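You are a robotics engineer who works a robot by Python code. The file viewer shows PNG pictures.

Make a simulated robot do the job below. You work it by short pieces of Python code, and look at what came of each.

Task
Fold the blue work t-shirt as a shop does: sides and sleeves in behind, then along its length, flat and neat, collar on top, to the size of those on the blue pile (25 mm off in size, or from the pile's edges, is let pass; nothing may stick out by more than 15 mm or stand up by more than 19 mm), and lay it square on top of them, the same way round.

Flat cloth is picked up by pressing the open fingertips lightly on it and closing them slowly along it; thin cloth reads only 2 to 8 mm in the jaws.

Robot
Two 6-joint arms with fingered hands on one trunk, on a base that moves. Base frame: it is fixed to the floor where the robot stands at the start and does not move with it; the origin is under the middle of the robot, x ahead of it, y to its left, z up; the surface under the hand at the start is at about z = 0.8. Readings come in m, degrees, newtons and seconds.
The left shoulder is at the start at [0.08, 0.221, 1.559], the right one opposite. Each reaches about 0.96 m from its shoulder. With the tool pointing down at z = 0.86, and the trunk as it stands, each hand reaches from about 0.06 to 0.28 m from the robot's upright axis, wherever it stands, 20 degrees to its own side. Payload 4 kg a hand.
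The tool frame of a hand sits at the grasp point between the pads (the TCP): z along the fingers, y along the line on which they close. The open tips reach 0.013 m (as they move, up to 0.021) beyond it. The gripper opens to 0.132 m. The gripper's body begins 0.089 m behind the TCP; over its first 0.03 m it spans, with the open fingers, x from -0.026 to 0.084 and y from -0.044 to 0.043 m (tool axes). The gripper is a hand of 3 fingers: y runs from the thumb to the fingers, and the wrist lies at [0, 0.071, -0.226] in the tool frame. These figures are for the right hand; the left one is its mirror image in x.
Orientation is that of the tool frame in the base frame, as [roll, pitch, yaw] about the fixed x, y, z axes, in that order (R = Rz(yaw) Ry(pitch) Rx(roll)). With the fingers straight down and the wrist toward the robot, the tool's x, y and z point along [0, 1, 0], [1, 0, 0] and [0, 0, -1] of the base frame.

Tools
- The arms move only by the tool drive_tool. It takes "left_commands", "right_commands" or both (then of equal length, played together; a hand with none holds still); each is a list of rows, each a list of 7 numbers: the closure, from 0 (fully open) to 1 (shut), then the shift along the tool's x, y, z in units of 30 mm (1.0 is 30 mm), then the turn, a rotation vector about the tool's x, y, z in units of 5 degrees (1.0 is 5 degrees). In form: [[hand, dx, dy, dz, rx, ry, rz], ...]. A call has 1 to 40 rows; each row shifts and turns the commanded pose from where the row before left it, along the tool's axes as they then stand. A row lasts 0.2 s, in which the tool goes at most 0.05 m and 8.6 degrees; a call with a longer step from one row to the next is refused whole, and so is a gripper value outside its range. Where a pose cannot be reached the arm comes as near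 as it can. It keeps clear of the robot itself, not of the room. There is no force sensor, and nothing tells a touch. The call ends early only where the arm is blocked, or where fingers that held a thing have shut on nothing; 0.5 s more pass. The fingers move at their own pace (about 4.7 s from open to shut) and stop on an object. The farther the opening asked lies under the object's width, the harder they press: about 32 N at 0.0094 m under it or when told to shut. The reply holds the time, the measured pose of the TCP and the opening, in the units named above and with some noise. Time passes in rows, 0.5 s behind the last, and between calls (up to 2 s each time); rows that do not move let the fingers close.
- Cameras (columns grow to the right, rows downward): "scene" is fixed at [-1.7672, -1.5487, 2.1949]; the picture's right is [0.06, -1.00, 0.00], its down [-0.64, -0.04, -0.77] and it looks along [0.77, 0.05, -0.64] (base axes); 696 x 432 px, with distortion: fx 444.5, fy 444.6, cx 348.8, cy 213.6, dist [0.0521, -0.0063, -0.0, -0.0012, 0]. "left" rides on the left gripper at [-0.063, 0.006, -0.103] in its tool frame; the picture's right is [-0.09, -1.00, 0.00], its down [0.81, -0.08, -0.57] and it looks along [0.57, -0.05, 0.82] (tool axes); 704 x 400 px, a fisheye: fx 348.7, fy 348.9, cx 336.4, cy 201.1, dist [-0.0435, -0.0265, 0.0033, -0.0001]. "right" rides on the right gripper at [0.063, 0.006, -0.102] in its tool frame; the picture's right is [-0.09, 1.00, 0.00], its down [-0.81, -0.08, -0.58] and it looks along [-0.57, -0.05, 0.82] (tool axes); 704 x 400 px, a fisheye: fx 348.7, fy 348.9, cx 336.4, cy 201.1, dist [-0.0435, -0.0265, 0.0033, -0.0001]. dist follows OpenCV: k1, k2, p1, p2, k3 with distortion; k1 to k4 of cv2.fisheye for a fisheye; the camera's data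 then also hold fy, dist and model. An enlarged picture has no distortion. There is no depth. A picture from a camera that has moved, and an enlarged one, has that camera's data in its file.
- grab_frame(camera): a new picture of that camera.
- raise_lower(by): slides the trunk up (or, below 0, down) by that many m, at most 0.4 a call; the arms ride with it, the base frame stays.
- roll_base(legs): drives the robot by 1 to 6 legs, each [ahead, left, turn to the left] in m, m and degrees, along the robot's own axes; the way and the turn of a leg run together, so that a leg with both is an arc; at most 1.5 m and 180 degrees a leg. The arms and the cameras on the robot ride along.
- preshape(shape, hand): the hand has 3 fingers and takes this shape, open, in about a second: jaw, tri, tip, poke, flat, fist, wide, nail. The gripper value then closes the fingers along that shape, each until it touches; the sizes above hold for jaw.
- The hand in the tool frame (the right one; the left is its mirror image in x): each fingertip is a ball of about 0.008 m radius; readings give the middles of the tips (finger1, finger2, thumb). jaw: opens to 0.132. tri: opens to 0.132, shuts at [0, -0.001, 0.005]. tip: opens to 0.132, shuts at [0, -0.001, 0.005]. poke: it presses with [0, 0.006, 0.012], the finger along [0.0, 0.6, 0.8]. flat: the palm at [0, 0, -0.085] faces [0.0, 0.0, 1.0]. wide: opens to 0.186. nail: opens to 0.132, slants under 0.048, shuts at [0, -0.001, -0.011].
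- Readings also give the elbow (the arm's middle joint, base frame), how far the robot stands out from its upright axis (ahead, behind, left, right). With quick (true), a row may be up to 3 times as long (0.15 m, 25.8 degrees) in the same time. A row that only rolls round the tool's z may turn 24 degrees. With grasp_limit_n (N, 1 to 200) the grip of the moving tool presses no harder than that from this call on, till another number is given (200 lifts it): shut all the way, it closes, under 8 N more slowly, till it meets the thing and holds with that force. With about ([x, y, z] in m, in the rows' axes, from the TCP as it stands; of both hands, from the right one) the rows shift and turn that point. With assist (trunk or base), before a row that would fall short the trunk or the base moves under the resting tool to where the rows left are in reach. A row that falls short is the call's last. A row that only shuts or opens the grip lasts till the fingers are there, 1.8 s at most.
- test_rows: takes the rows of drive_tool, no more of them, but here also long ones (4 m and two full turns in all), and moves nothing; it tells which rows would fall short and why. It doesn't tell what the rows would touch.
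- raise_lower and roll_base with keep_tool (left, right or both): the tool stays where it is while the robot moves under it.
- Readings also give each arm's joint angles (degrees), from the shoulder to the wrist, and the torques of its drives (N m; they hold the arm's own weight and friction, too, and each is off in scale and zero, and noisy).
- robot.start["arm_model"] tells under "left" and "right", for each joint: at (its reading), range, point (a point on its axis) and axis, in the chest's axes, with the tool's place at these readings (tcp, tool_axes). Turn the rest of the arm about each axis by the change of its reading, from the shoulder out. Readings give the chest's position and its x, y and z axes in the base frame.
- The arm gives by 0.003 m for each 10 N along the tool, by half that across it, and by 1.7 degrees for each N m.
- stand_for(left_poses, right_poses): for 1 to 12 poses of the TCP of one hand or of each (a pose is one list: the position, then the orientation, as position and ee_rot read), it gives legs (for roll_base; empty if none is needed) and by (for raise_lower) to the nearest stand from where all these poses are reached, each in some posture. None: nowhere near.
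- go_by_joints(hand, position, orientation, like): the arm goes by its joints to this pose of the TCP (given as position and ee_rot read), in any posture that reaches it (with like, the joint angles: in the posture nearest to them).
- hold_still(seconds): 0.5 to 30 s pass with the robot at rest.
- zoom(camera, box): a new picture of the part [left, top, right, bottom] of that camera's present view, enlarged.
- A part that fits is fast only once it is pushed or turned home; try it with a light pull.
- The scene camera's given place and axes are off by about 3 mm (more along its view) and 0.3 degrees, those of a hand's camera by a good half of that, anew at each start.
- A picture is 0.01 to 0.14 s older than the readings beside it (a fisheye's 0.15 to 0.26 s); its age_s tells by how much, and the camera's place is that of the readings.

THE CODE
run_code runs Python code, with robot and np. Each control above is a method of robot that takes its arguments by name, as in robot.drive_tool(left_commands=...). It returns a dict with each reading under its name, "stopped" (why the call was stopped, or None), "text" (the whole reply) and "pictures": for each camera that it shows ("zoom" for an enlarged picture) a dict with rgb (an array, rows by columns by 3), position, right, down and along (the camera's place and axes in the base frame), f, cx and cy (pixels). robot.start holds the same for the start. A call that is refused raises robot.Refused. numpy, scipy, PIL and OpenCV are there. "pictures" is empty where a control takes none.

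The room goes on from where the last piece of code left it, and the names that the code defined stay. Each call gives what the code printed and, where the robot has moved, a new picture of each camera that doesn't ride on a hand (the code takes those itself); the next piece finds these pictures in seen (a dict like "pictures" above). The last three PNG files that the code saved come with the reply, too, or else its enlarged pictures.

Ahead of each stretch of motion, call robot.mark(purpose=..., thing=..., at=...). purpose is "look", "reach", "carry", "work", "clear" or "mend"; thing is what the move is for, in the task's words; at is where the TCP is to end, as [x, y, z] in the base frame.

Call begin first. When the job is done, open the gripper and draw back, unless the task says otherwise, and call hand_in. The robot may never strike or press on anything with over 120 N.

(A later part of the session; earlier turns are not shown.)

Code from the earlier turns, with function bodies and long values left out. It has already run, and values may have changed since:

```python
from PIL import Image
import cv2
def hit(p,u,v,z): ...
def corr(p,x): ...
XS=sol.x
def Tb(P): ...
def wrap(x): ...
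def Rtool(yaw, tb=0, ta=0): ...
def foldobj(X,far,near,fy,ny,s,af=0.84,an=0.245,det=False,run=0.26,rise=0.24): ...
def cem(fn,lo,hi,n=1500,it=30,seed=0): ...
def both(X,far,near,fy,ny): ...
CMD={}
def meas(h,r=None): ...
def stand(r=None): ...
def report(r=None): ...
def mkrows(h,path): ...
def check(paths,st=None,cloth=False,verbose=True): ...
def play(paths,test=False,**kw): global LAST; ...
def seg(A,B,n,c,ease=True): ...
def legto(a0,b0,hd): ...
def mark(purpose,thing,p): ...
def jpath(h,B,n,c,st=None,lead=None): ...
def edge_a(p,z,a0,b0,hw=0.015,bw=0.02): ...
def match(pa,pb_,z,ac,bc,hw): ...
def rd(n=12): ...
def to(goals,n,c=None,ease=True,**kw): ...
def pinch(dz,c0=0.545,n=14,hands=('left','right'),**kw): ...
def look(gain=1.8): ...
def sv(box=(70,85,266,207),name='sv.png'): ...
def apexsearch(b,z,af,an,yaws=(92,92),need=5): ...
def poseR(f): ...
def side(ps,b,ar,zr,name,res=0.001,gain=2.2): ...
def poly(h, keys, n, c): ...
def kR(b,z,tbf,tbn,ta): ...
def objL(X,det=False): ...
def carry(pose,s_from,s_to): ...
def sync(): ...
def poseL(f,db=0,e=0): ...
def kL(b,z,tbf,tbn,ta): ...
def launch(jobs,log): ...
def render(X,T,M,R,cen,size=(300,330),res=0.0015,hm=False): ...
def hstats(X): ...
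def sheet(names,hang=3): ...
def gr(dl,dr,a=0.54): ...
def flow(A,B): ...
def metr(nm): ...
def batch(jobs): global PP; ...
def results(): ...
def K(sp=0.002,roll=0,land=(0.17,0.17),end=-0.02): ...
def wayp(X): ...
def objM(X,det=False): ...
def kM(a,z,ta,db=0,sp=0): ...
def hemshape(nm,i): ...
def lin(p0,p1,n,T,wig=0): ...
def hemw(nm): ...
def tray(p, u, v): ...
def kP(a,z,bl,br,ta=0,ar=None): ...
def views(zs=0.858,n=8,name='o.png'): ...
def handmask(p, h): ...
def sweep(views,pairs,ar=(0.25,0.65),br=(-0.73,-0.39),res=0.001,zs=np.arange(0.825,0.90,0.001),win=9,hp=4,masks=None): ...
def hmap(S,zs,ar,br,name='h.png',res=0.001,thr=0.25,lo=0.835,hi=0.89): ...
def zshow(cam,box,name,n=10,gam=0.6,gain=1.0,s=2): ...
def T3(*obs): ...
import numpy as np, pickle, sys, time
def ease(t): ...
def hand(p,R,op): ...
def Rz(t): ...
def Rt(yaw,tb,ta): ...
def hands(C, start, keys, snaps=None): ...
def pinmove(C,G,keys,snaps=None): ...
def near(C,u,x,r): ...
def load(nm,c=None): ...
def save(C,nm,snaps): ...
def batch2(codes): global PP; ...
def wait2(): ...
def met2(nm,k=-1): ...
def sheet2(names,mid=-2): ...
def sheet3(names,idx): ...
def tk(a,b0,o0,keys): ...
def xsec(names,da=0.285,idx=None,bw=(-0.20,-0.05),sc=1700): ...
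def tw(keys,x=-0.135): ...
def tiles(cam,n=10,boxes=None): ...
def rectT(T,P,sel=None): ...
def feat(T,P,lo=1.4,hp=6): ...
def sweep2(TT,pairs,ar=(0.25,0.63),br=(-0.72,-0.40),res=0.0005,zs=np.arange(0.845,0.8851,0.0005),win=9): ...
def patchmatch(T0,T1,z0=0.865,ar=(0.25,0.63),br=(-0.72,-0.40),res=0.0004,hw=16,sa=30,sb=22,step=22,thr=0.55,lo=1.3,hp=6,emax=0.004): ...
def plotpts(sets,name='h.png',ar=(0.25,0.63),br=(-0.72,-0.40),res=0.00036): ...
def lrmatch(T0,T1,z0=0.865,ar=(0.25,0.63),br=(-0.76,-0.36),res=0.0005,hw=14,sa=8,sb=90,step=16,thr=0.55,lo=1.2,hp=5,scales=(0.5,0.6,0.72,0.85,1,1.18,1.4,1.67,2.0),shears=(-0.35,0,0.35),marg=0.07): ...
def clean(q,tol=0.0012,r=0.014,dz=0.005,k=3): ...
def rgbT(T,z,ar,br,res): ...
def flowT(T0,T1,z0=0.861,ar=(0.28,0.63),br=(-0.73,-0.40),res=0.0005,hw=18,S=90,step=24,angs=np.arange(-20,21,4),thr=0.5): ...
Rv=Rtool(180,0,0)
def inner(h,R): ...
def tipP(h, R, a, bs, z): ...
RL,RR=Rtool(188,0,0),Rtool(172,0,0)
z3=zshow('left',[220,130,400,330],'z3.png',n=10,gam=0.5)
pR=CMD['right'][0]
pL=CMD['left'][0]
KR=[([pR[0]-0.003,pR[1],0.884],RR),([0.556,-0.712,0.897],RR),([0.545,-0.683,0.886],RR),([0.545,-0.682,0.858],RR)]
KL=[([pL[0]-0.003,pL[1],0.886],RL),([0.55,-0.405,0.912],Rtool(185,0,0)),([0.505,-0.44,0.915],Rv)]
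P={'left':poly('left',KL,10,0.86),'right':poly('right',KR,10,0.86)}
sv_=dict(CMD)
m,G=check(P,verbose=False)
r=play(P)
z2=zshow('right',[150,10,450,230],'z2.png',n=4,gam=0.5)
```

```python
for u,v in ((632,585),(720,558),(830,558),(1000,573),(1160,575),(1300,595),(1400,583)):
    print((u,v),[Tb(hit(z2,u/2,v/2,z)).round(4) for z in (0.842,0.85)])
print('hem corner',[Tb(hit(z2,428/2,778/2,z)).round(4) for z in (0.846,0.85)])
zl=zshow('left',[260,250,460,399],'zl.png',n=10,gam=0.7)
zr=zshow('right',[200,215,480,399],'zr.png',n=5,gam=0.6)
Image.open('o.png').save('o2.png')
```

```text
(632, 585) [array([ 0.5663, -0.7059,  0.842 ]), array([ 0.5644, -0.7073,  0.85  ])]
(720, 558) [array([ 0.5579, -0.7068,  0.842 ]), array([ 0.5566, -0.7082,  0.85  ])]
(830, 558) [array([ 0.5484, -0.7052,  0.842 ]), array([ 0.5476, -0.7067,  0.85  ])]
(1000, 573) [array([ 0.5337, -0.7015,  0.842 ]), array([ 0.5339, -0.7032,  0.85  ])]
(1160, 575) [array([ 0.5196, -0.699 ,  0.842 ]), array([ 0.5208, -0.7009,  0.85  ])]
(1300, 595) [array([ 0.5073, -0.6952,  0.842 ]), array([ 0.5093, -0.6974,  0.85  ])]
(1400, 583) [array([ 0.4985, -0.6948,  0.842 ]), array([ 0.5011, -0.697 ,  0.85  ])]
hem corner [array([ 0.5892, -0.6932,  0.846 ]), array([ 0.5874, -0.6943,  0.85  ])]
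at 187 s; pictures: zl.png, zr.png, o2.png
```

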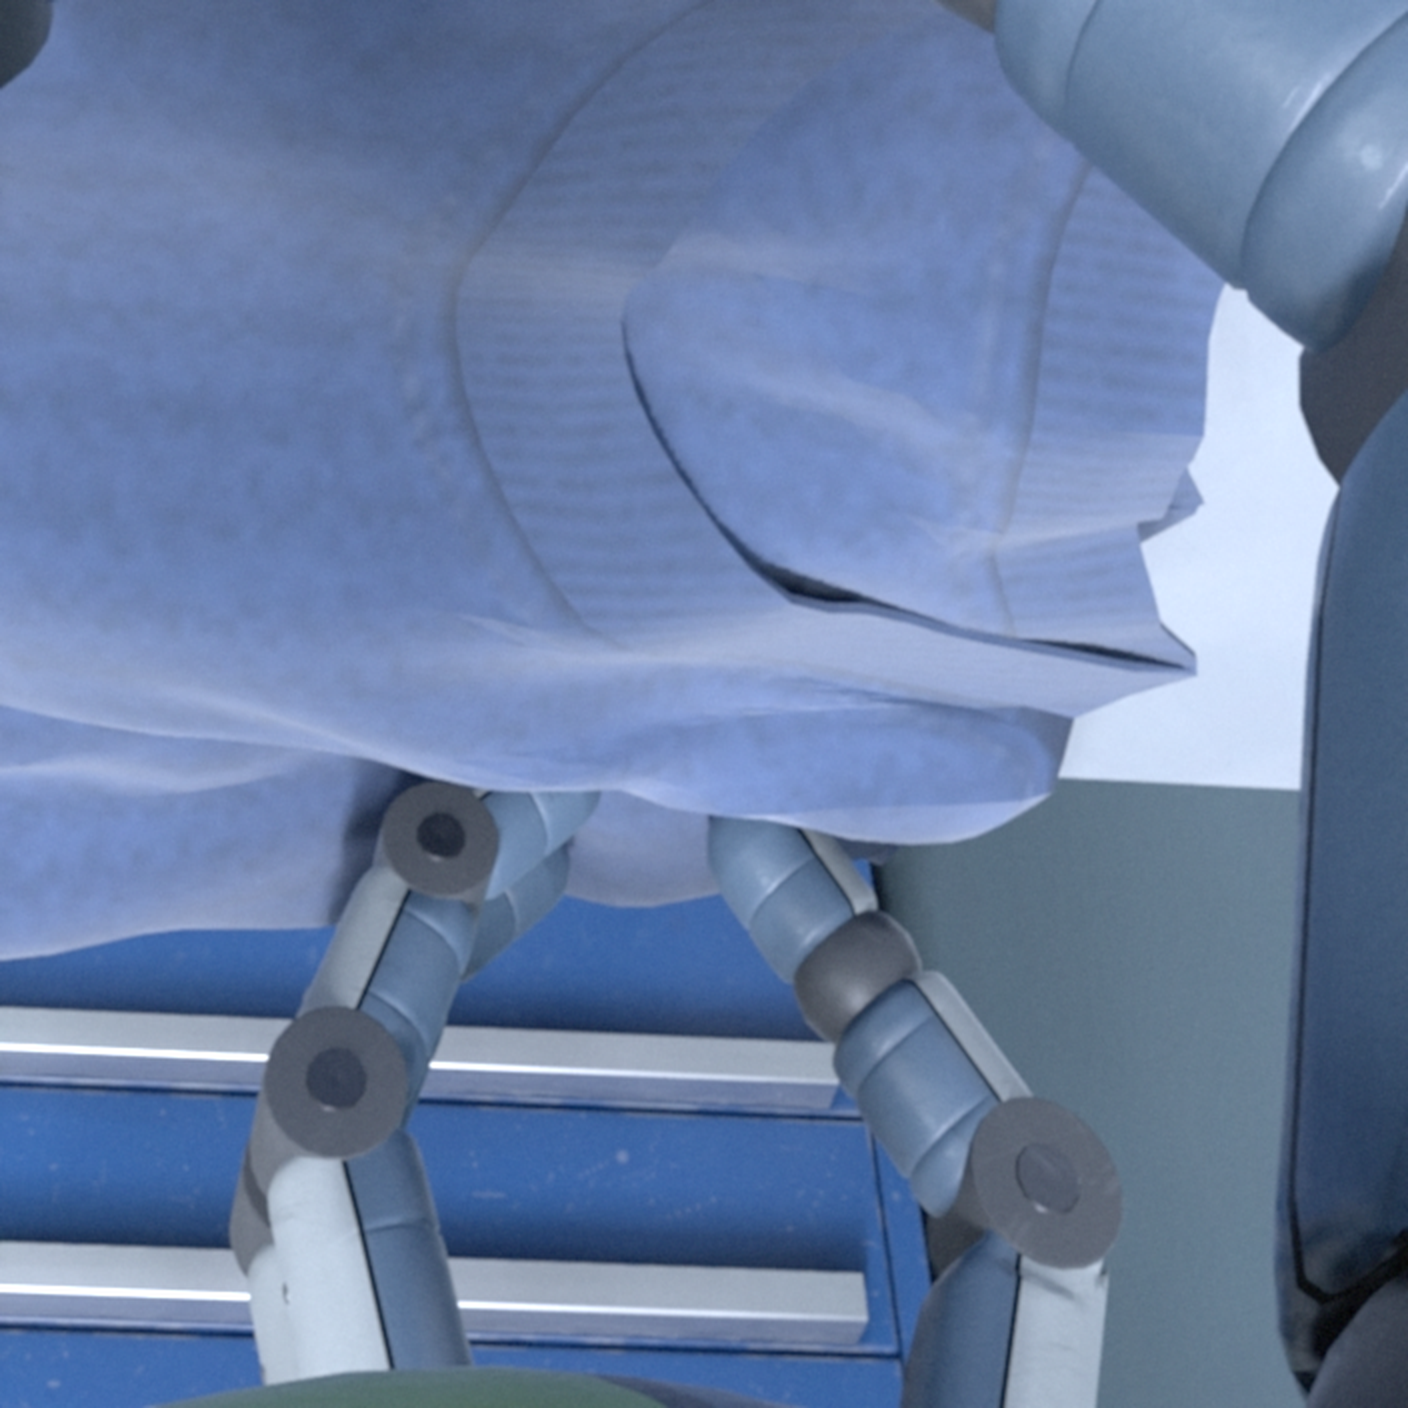

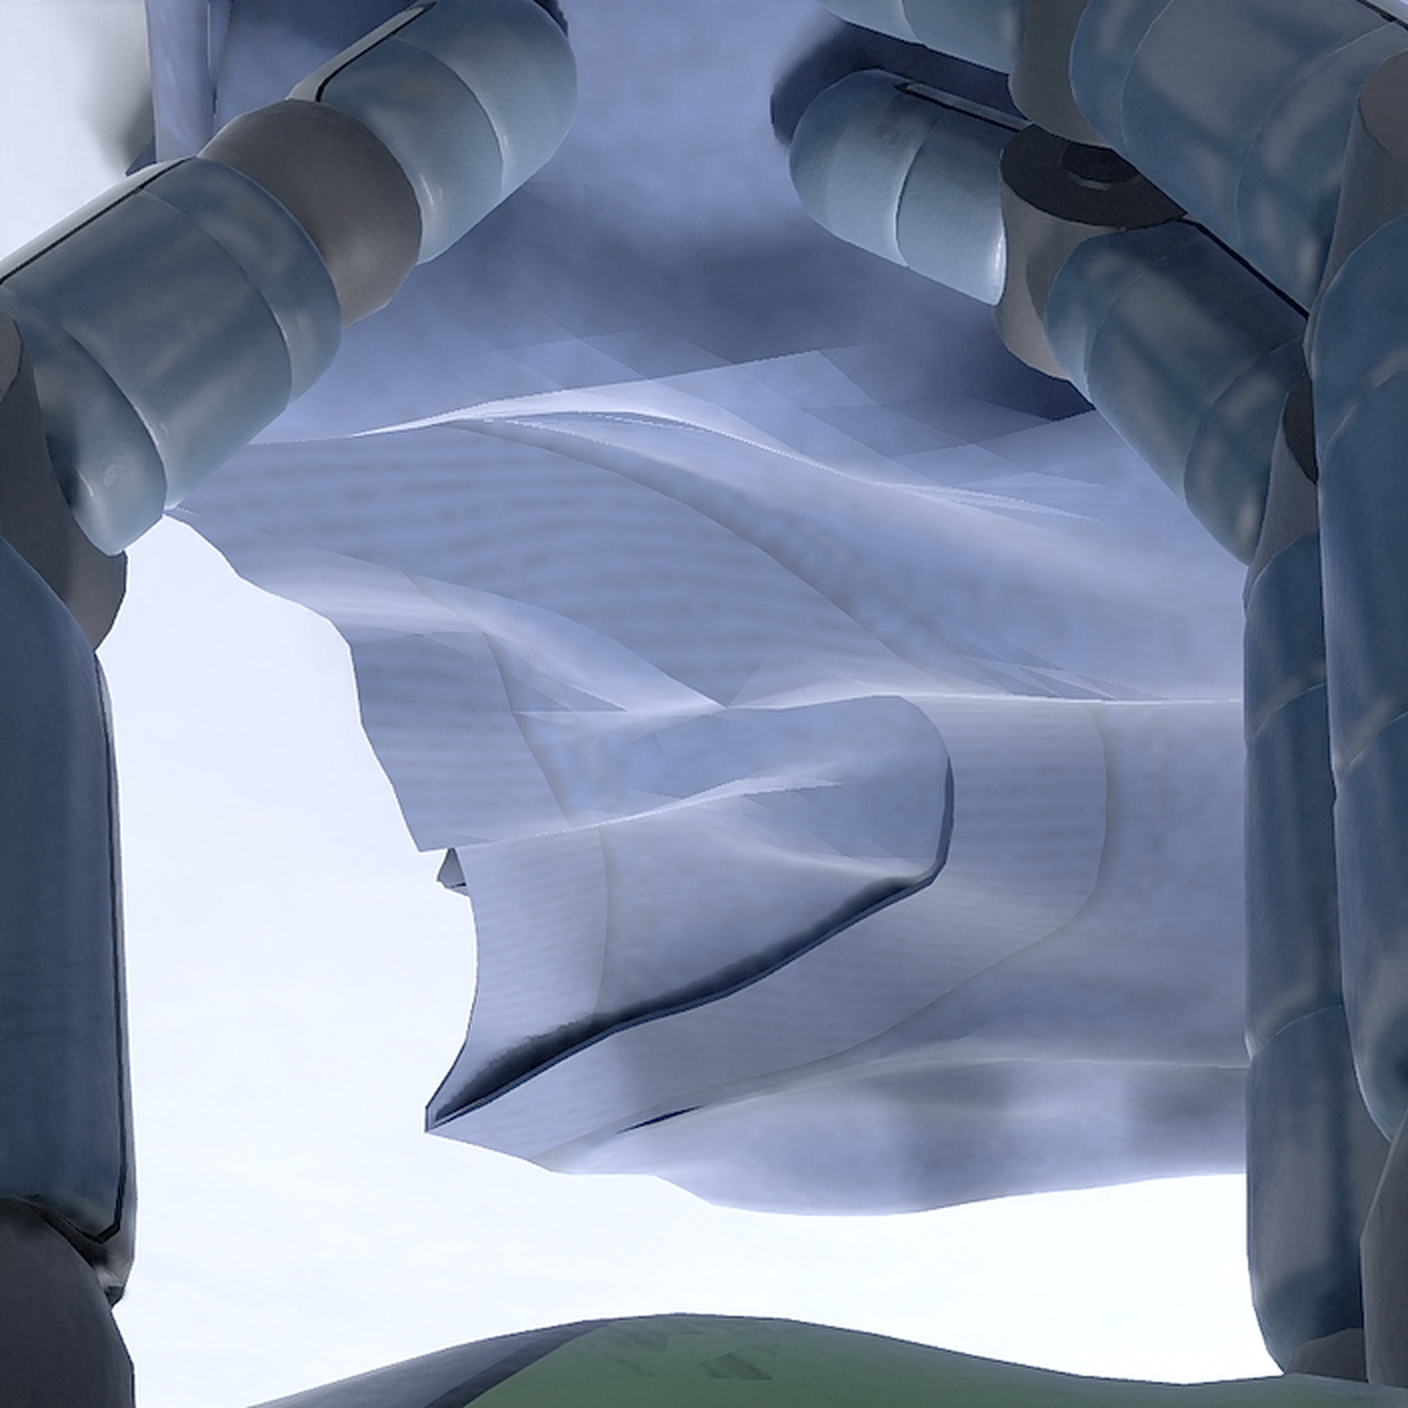

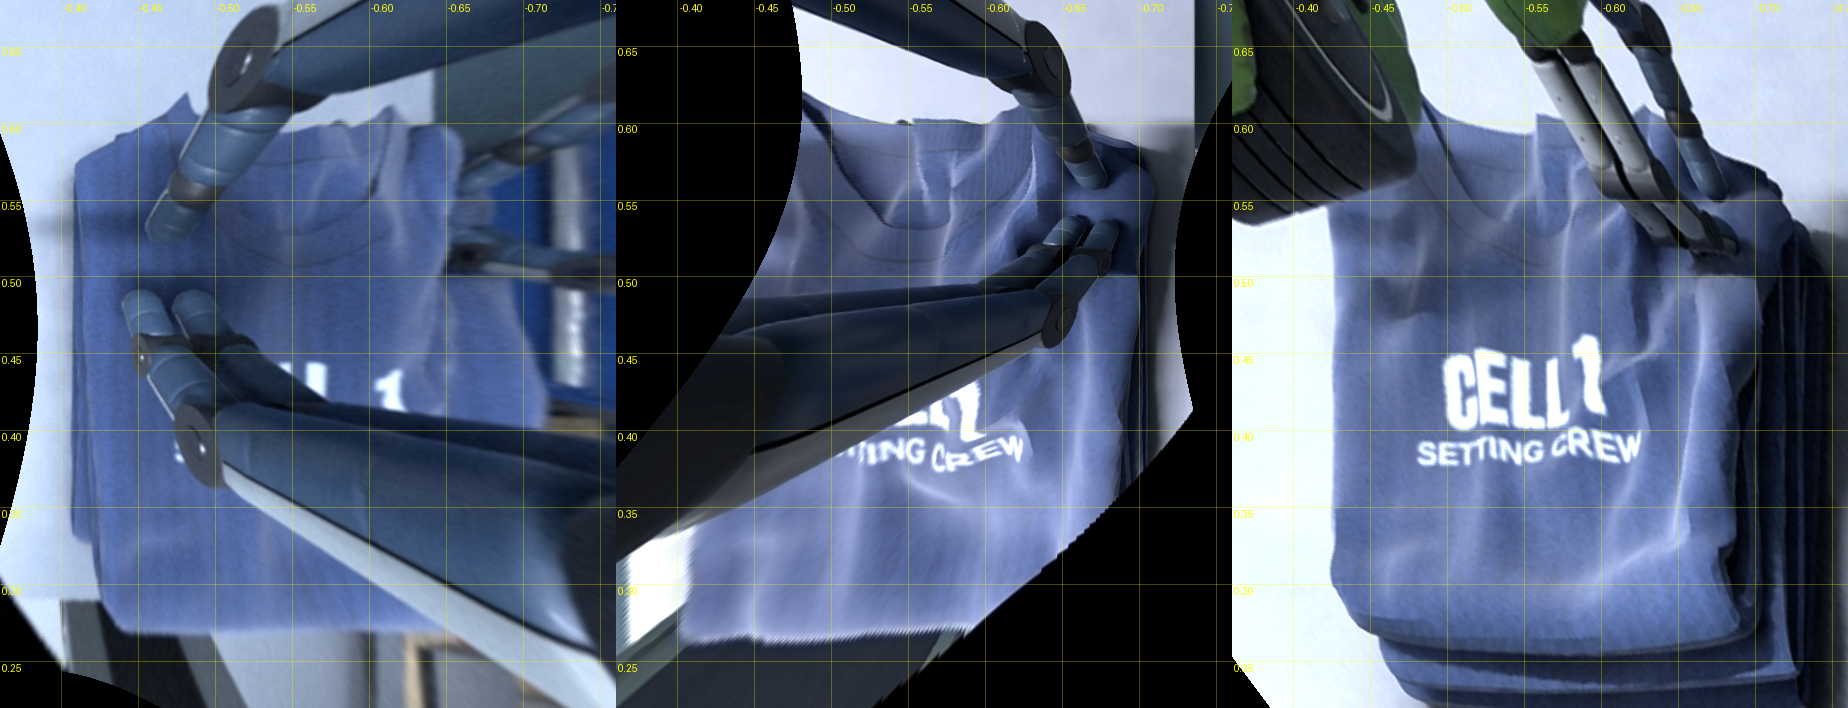

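```python
P={'right':poly('right',[([0.547,-0.666,0.904],Rtool(176,0,0)),([0.515,-0.678,0.917],Rv)],6,0.86)}
m,G=check(P,verbose=False); print(m.min())
mark('mend','blue work t-shirt',[0.515,-0.678,0.917])
r=play(P)
TL5=tiles('left',8); TR5=tiles('right',5)
q5=np.vstack([lrmatch(TL5,TR5,sa=10,step=12,hw=11,scales=(0.35,0.42,0.5,0.6,0.72,0.85,1,1.18,1.4,1.67,2.0),thr=0.6),lrmatch(TR5,TL5,sa=10,step=12,hw=11,scales=(0.35,0.42,0.5,0.6,0.72,0.85,1,1.18,1.4,1.67,2.0),thr=0.6)*[1,1,1,1,-1]])
V=views(n=4)
plotpts([clean(q5,r=0.011,k=4)])
im=np.array(Image.open('h.png')); o=np.array(Image.open('o.png'))[:,616:1232]; o=np.array(Image.fromarray(o).resize((int(616*im.shape[0]/o.shape[0]),im.shape[0]))); Image.fromarray(np.hstack([im,o])).save('h.png')
```

```text
9.389317914501987
t 188.2 stopped None stand [-0.041 -0.566  1.     1.55 ]
left [ 0.5058 -0.4401  0.9156] err mm [ 0.8 -0.1  0.6] deg [ 0.1 -0.1  0.3] open 0.019 tipz [0.9113 0.911  0.9119] q [-14.4, 4.9, 0.0, 85.1, -11.3, -51.2, -162.4] tq [-0.17, 11.61, -0.59, 6.15, -0.56, 0.69, -0.09]
right [ 0.5155 -0.6769  0.9179] err mm [0.5 1.1 0.9] deg [-0.1  0.  -0.1] open 0.0187 tipz [0.9116 0.912  0.9141] q [-14.4, 5.8, 0.0, 84.5, -12.8, -51.9, -160.1] tq [0.11, 10.96, 0.12, 7.12, -0.26, 0.29, -0.07]
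at 188 s; pictures: scene, hands.png, sv.png, h.png
```

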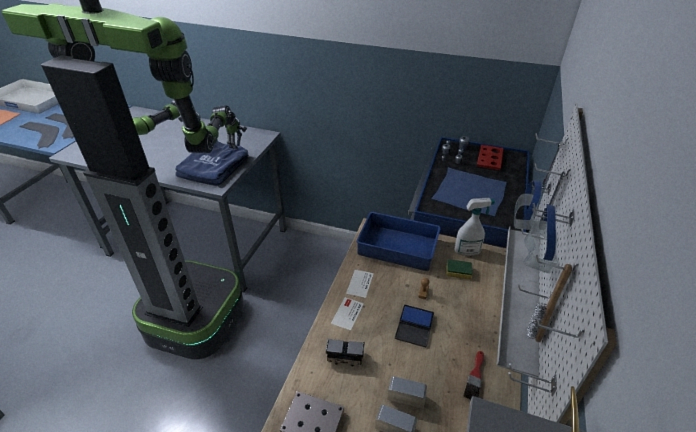

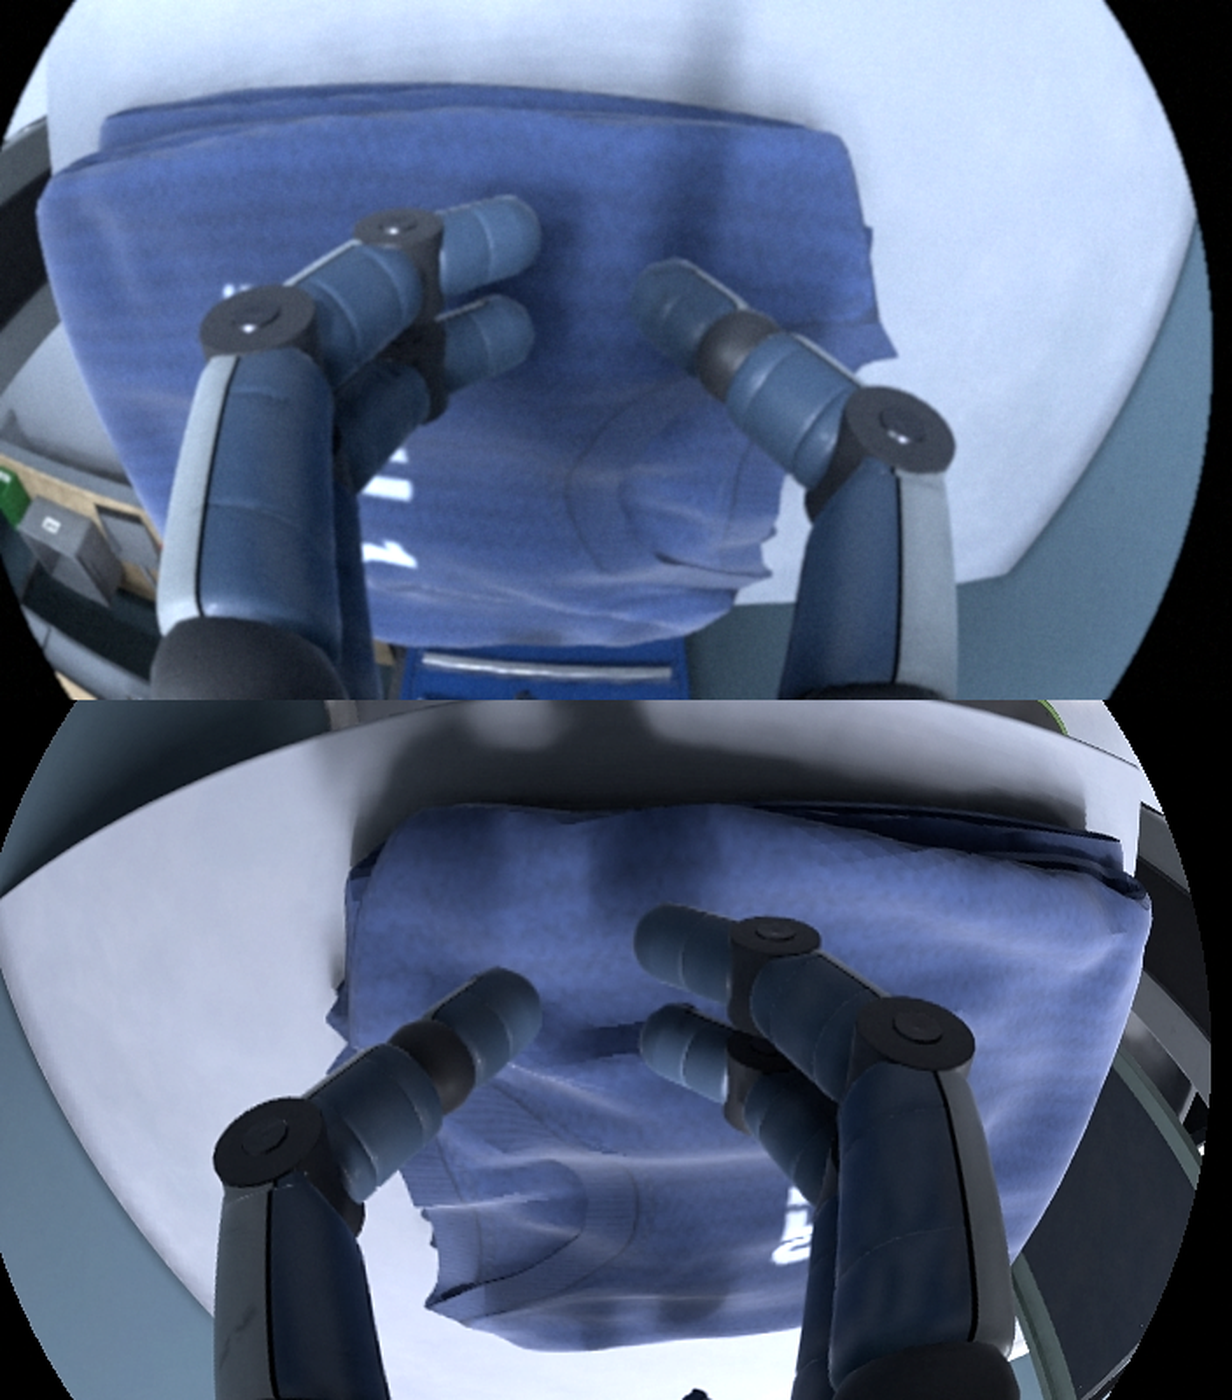

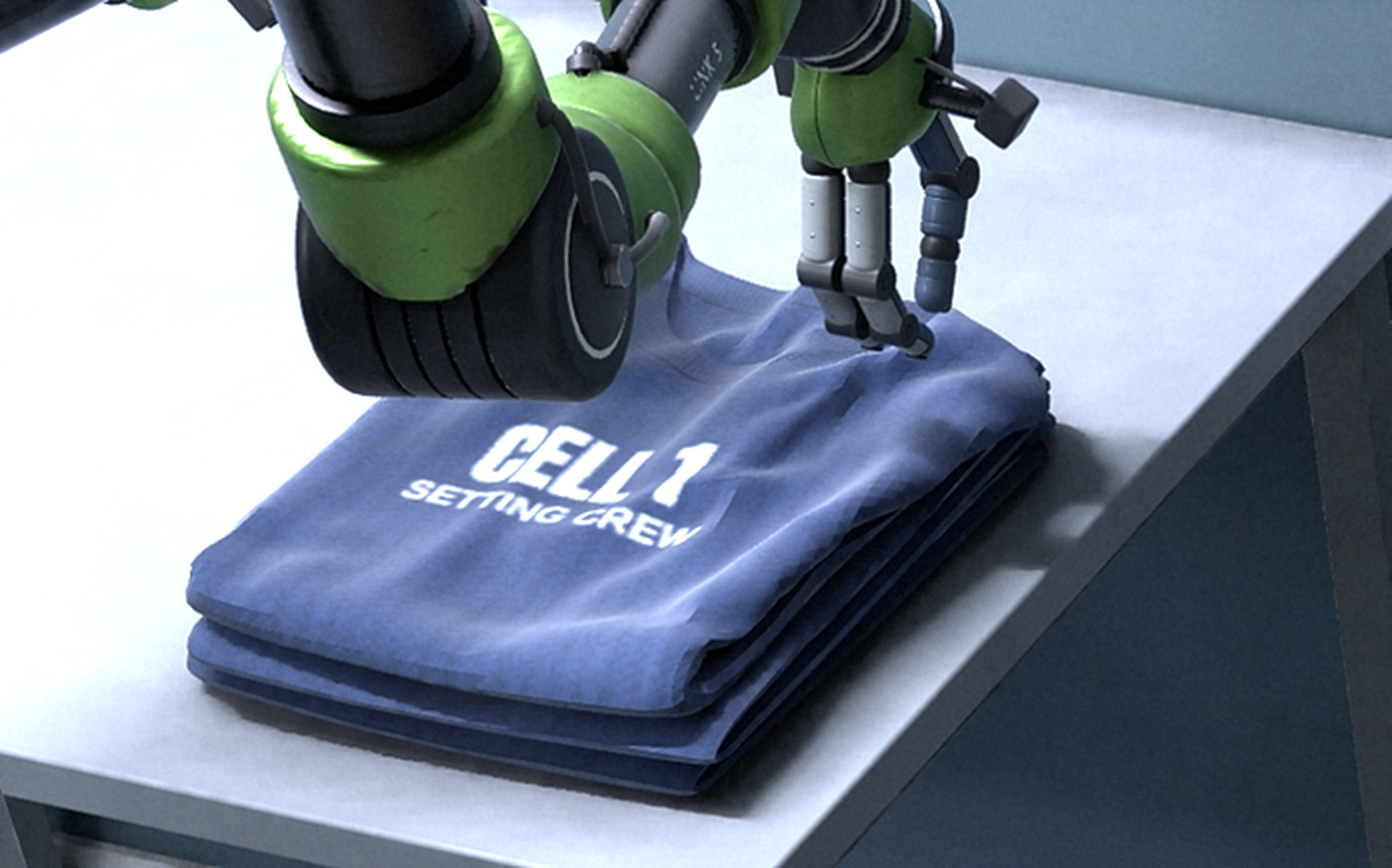

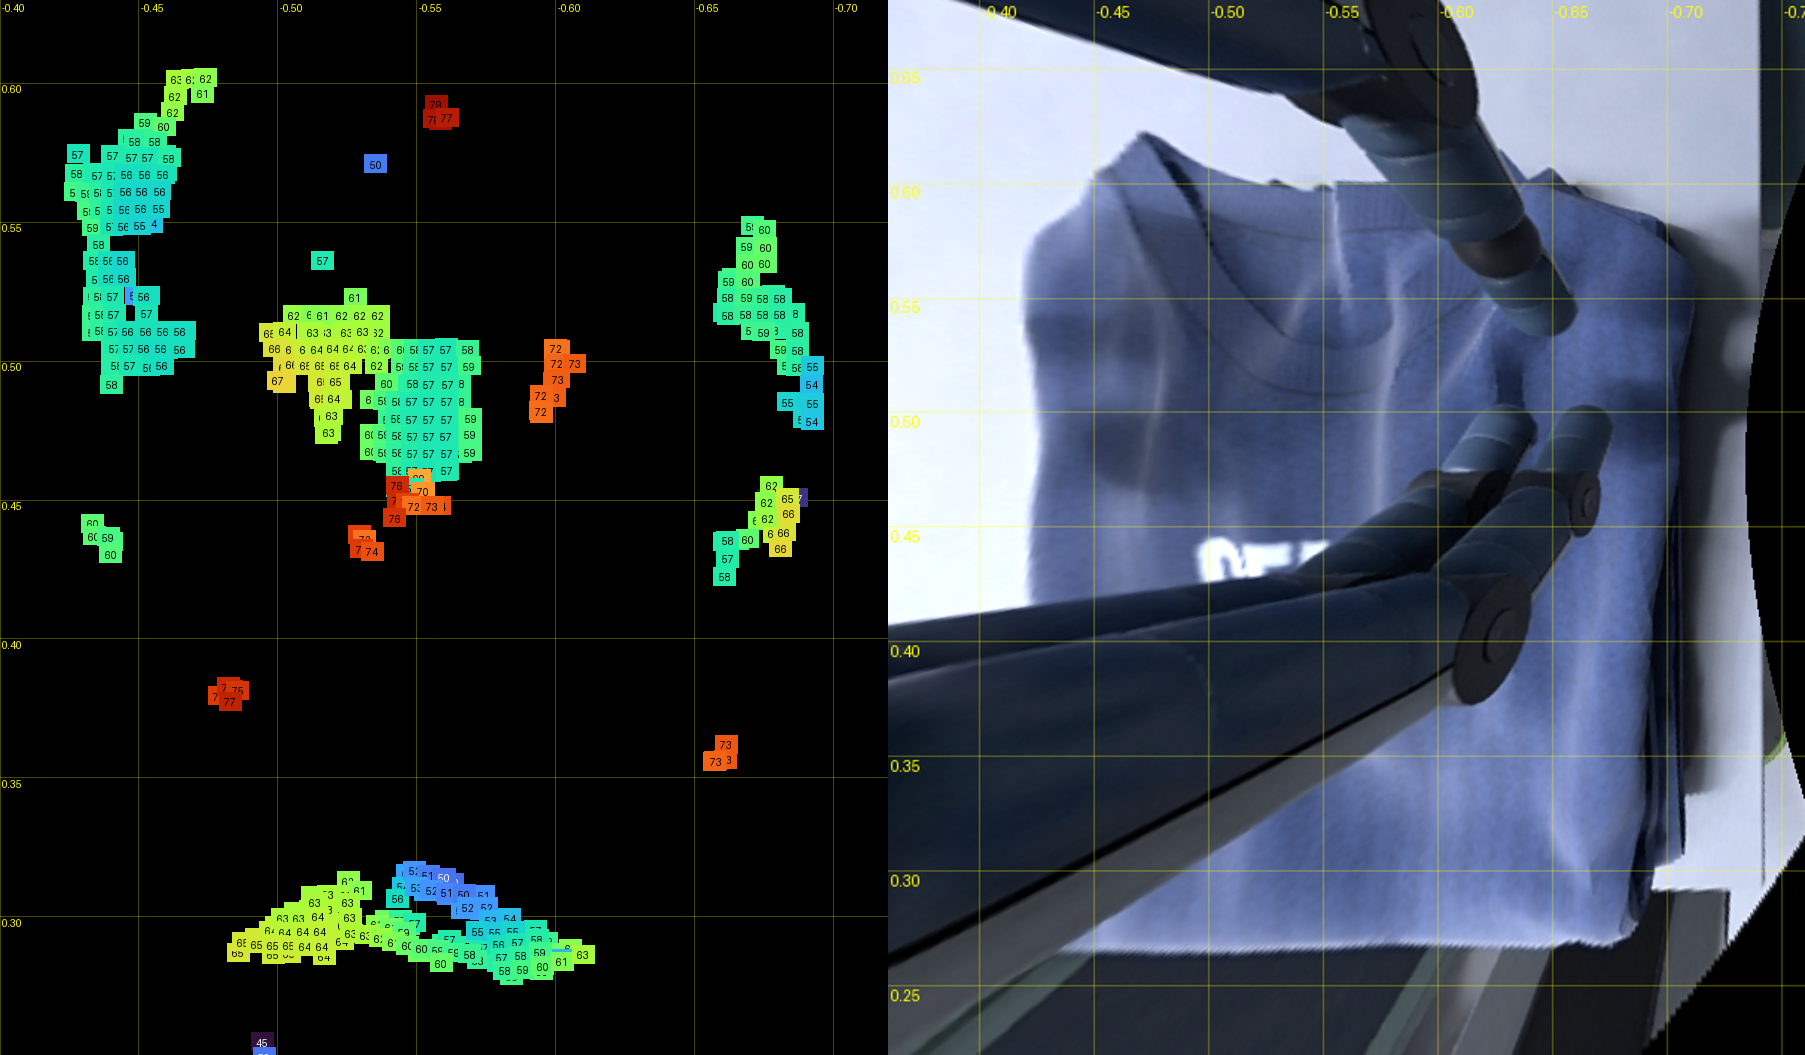

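```python
ims=[]
for nm in ('B2','B4','C0','C1','C2','C3'):
    v=globals()[nm]
    if isinstance(v,dict) and 'scene' in v:
        print(nm,Tb(v['left']['position']).round(3),v['scene']['rgb'].shape)
        g=v['scene']['rgb'][100:410,80:560].astype(float); im=np.clip(g*2.0,0,255).astype(np.uint8); im=cv2.resize(im,(936,604),interpolation=cv2.INTER_CUBIC); cv2.putText(im,nm,(10,40),0,1.2,(255,255,0),2); ims.append(im)
    else: print(nm,type(v))
while len(ims)%2: ims.append(ims[0]*0)
Image.fromarray(np.vstack([np.hstack(ims[i:i+2]) for i in range(0,len(ims),2)])).save('old.png')
```

```text
B2 [ 0.399 -0.375  1.01 ] (434, 696, 3)
B4 [ 0.329 -0.375  1.028] (434, 696, 3)
C0 [ 0.539 -0.383  0.964] (434, 696, 3)
C1 [ 0.539 -0.394  0.964] (434, 696, 3)
C2 [ 0.509 -0.38   1.033] (434, 696, 3)
C3 [ 0.527 -0.406  0.963] (434, 696, 3)
at 188 s; pictures: old.png
```

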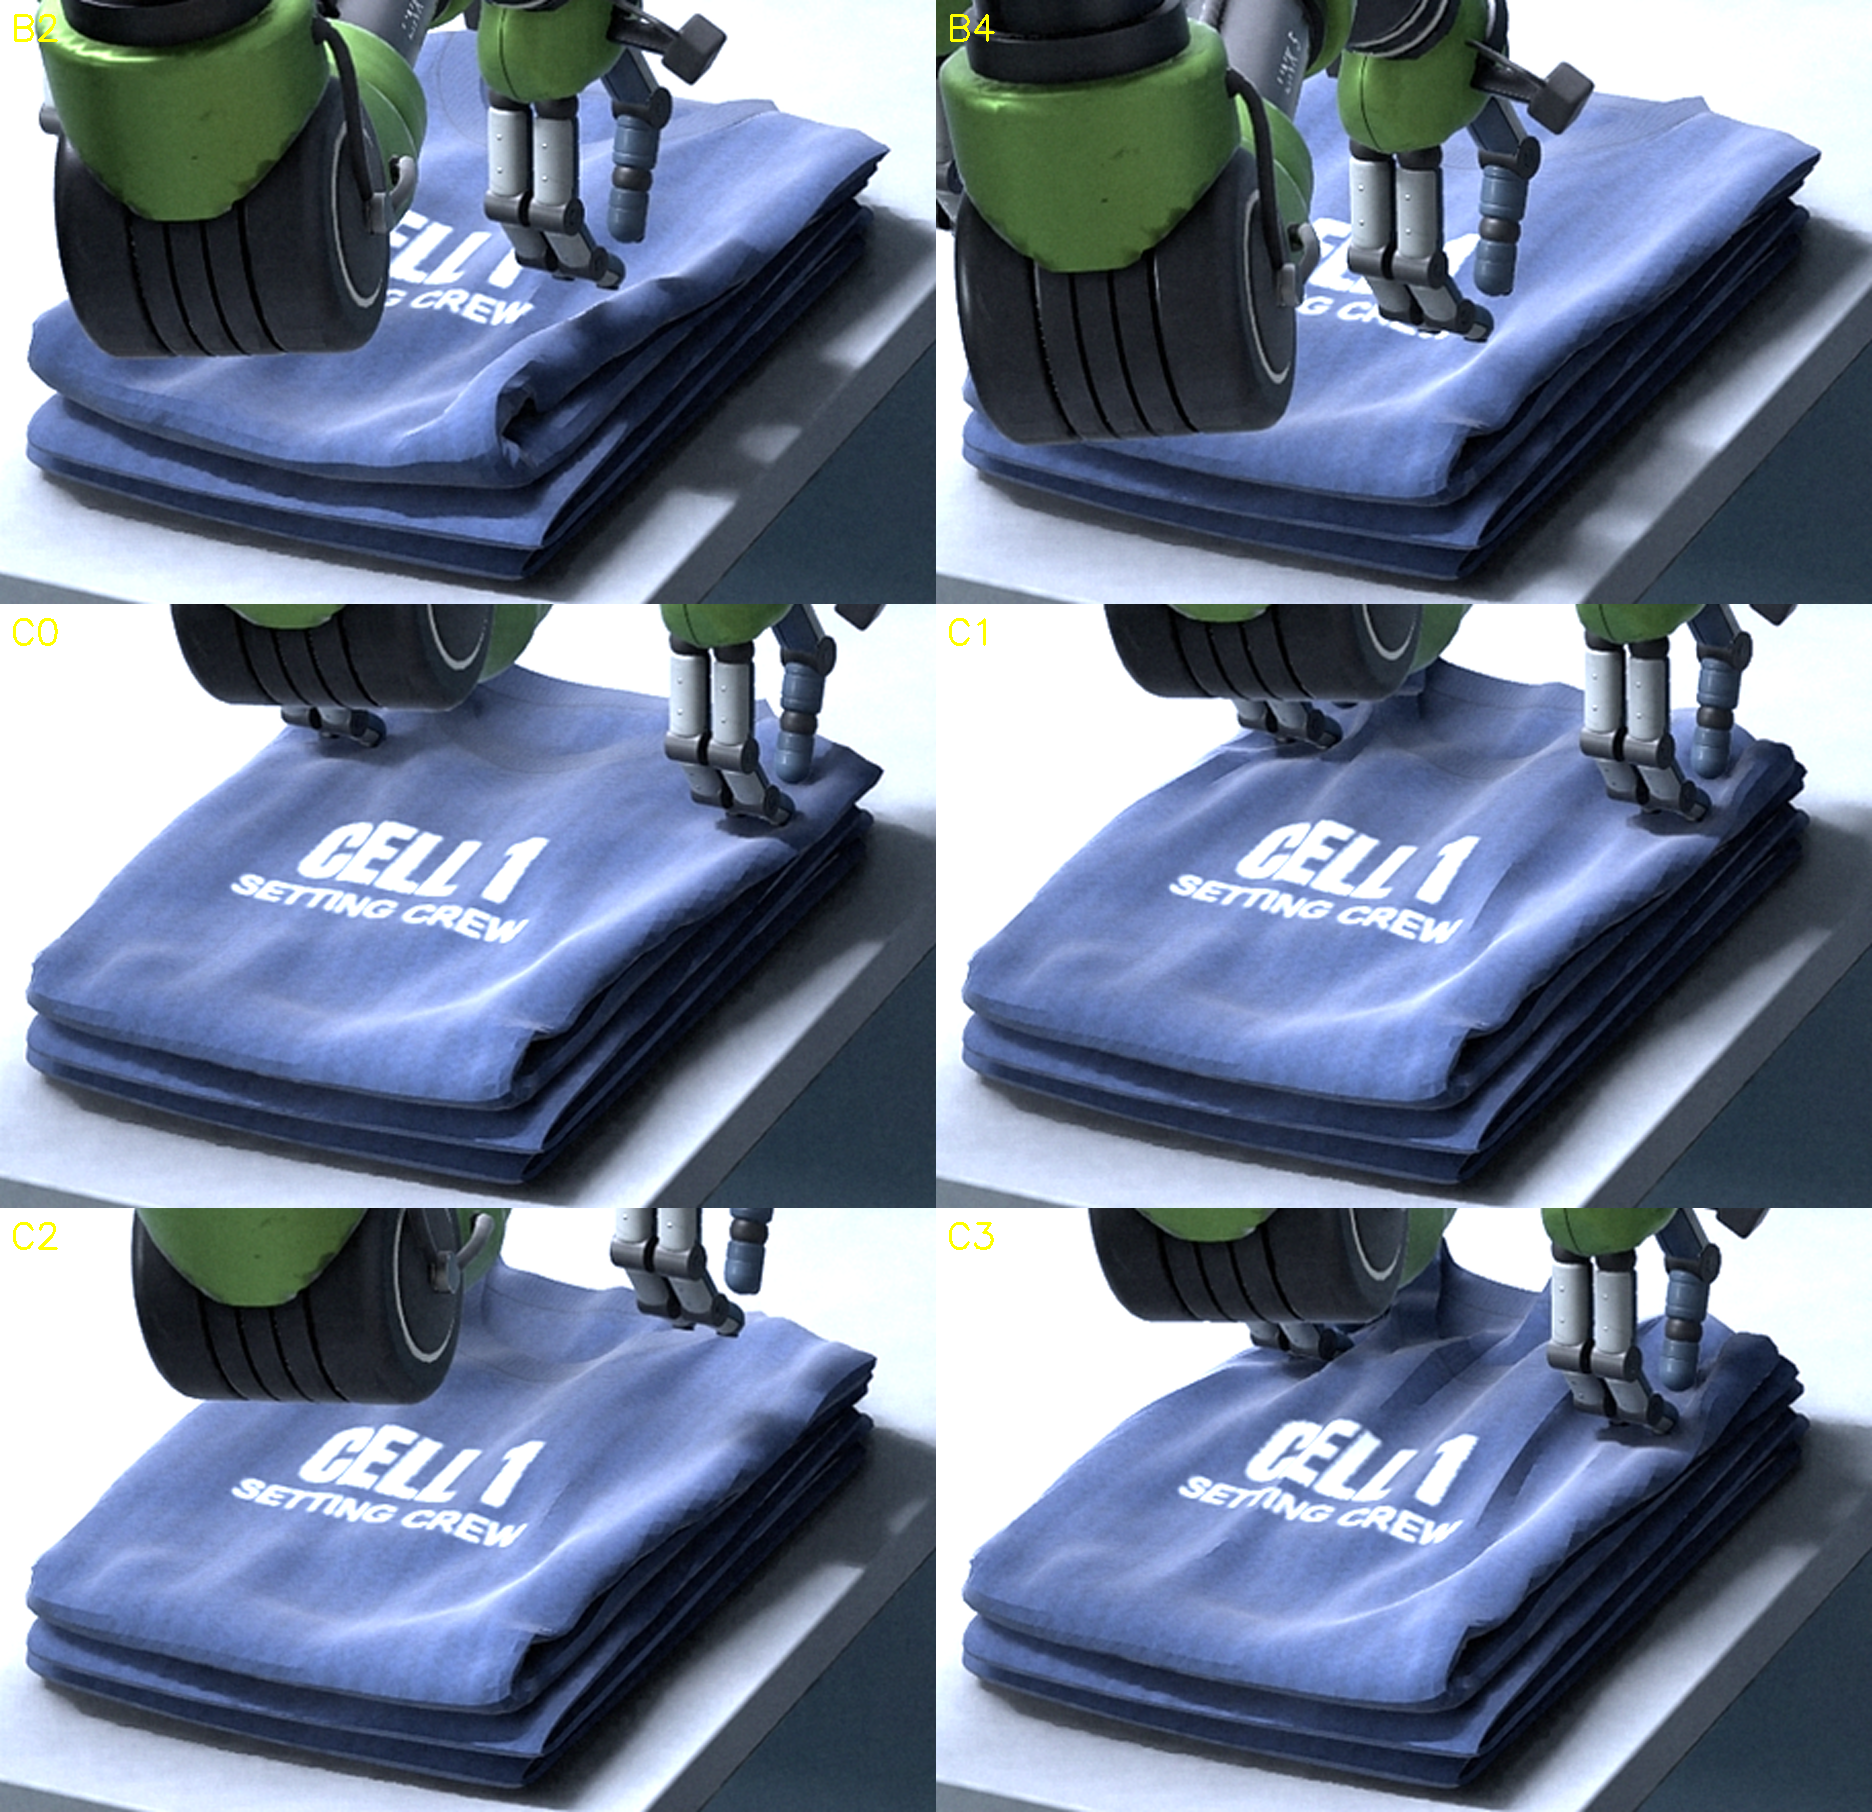

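```python
KR=[([0.500,-0.625,0.912],Rv),([0.495,-0.605,0.895],Rv),([0.495,-0.602,0.859],Rv)]
KL=[([0.50,-0.42,0.915],Rv)]
P={'right':poly('right',KR,8,0.86)}
P['right']+=[P['right'][-1]]*2
m,G=check(P); 
r=play(P,test=True)
```

```text
margin [9. 9. 9. 9. 9. 9. 9. 9. 9. 9.]
left jm [9. 9. 9. 9. 9. 9. 9. 9. 9. 9.] 
  q_end [ -14.    5.    0.   85.  -11.  -51. -163.]
right jm [13. 15. 18. 21. 25. 27. 28. 29. 29. 29.] 
  q_end [ -25.    9.    0.   70.  -23.  -45. -143.]
every row is in reach
right fingertips at the last pose, as now bent (base frame): [[0.303, -0.715, 0.853], [0.31, -0.692, 0.853], [0.341, -0.713, 0.855]]
at 188 s; pictures: scene
```

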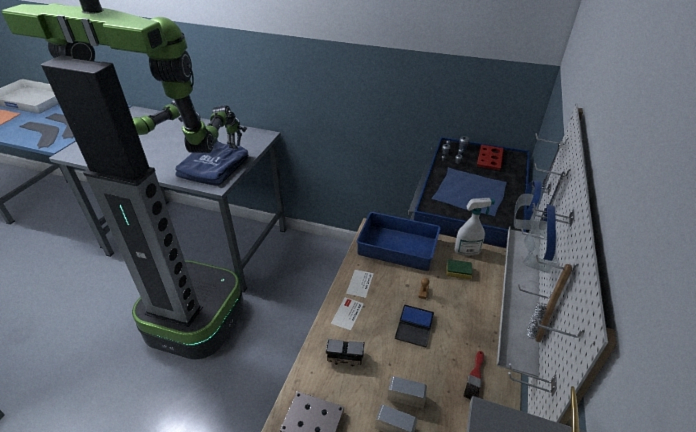

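```python
mark('work','blue work t-shirt',[0.495,-0.602,0.859])
r=play(P)
V=views(n=4)
zl=zshow('left',[220,225,460,399],'zl.png',n=8,gam=0.7)
```

```text
t 190.2 stopped None stand [-0.041 -0.566  1.     1.55 ]
left [ 0.5053 -0.44    0.9156] err mm [0.3 0.  0.6] deg [ 0.1 -0.1  0.3] open 0.019 tipz [0.9113 0.911  0.9119] q [-14.4, 4.9, 0.0, 85.1, -11.3, -51.1, -162.4] tq [-0.43, 11.33, -0.52, 5.93, -0.45, 0.74, -0.14]
right [ 0.4957 -0.6006  0.8627] err mm [0.7 1.4 3.7] deg [-0.1  0.  -0.1] open 0.019 tipz [0.8585 0.8571 0.8589] q [-25.0, 9.1, 0.0, 70.9, -23.6, -45.4, -142.5] tq [0.46, 9.53, 0.36, 4.15, -0.08, 0.32, 0.12]
at 190 s; pictures: scene, hands.png, sv.png, zl.png
```

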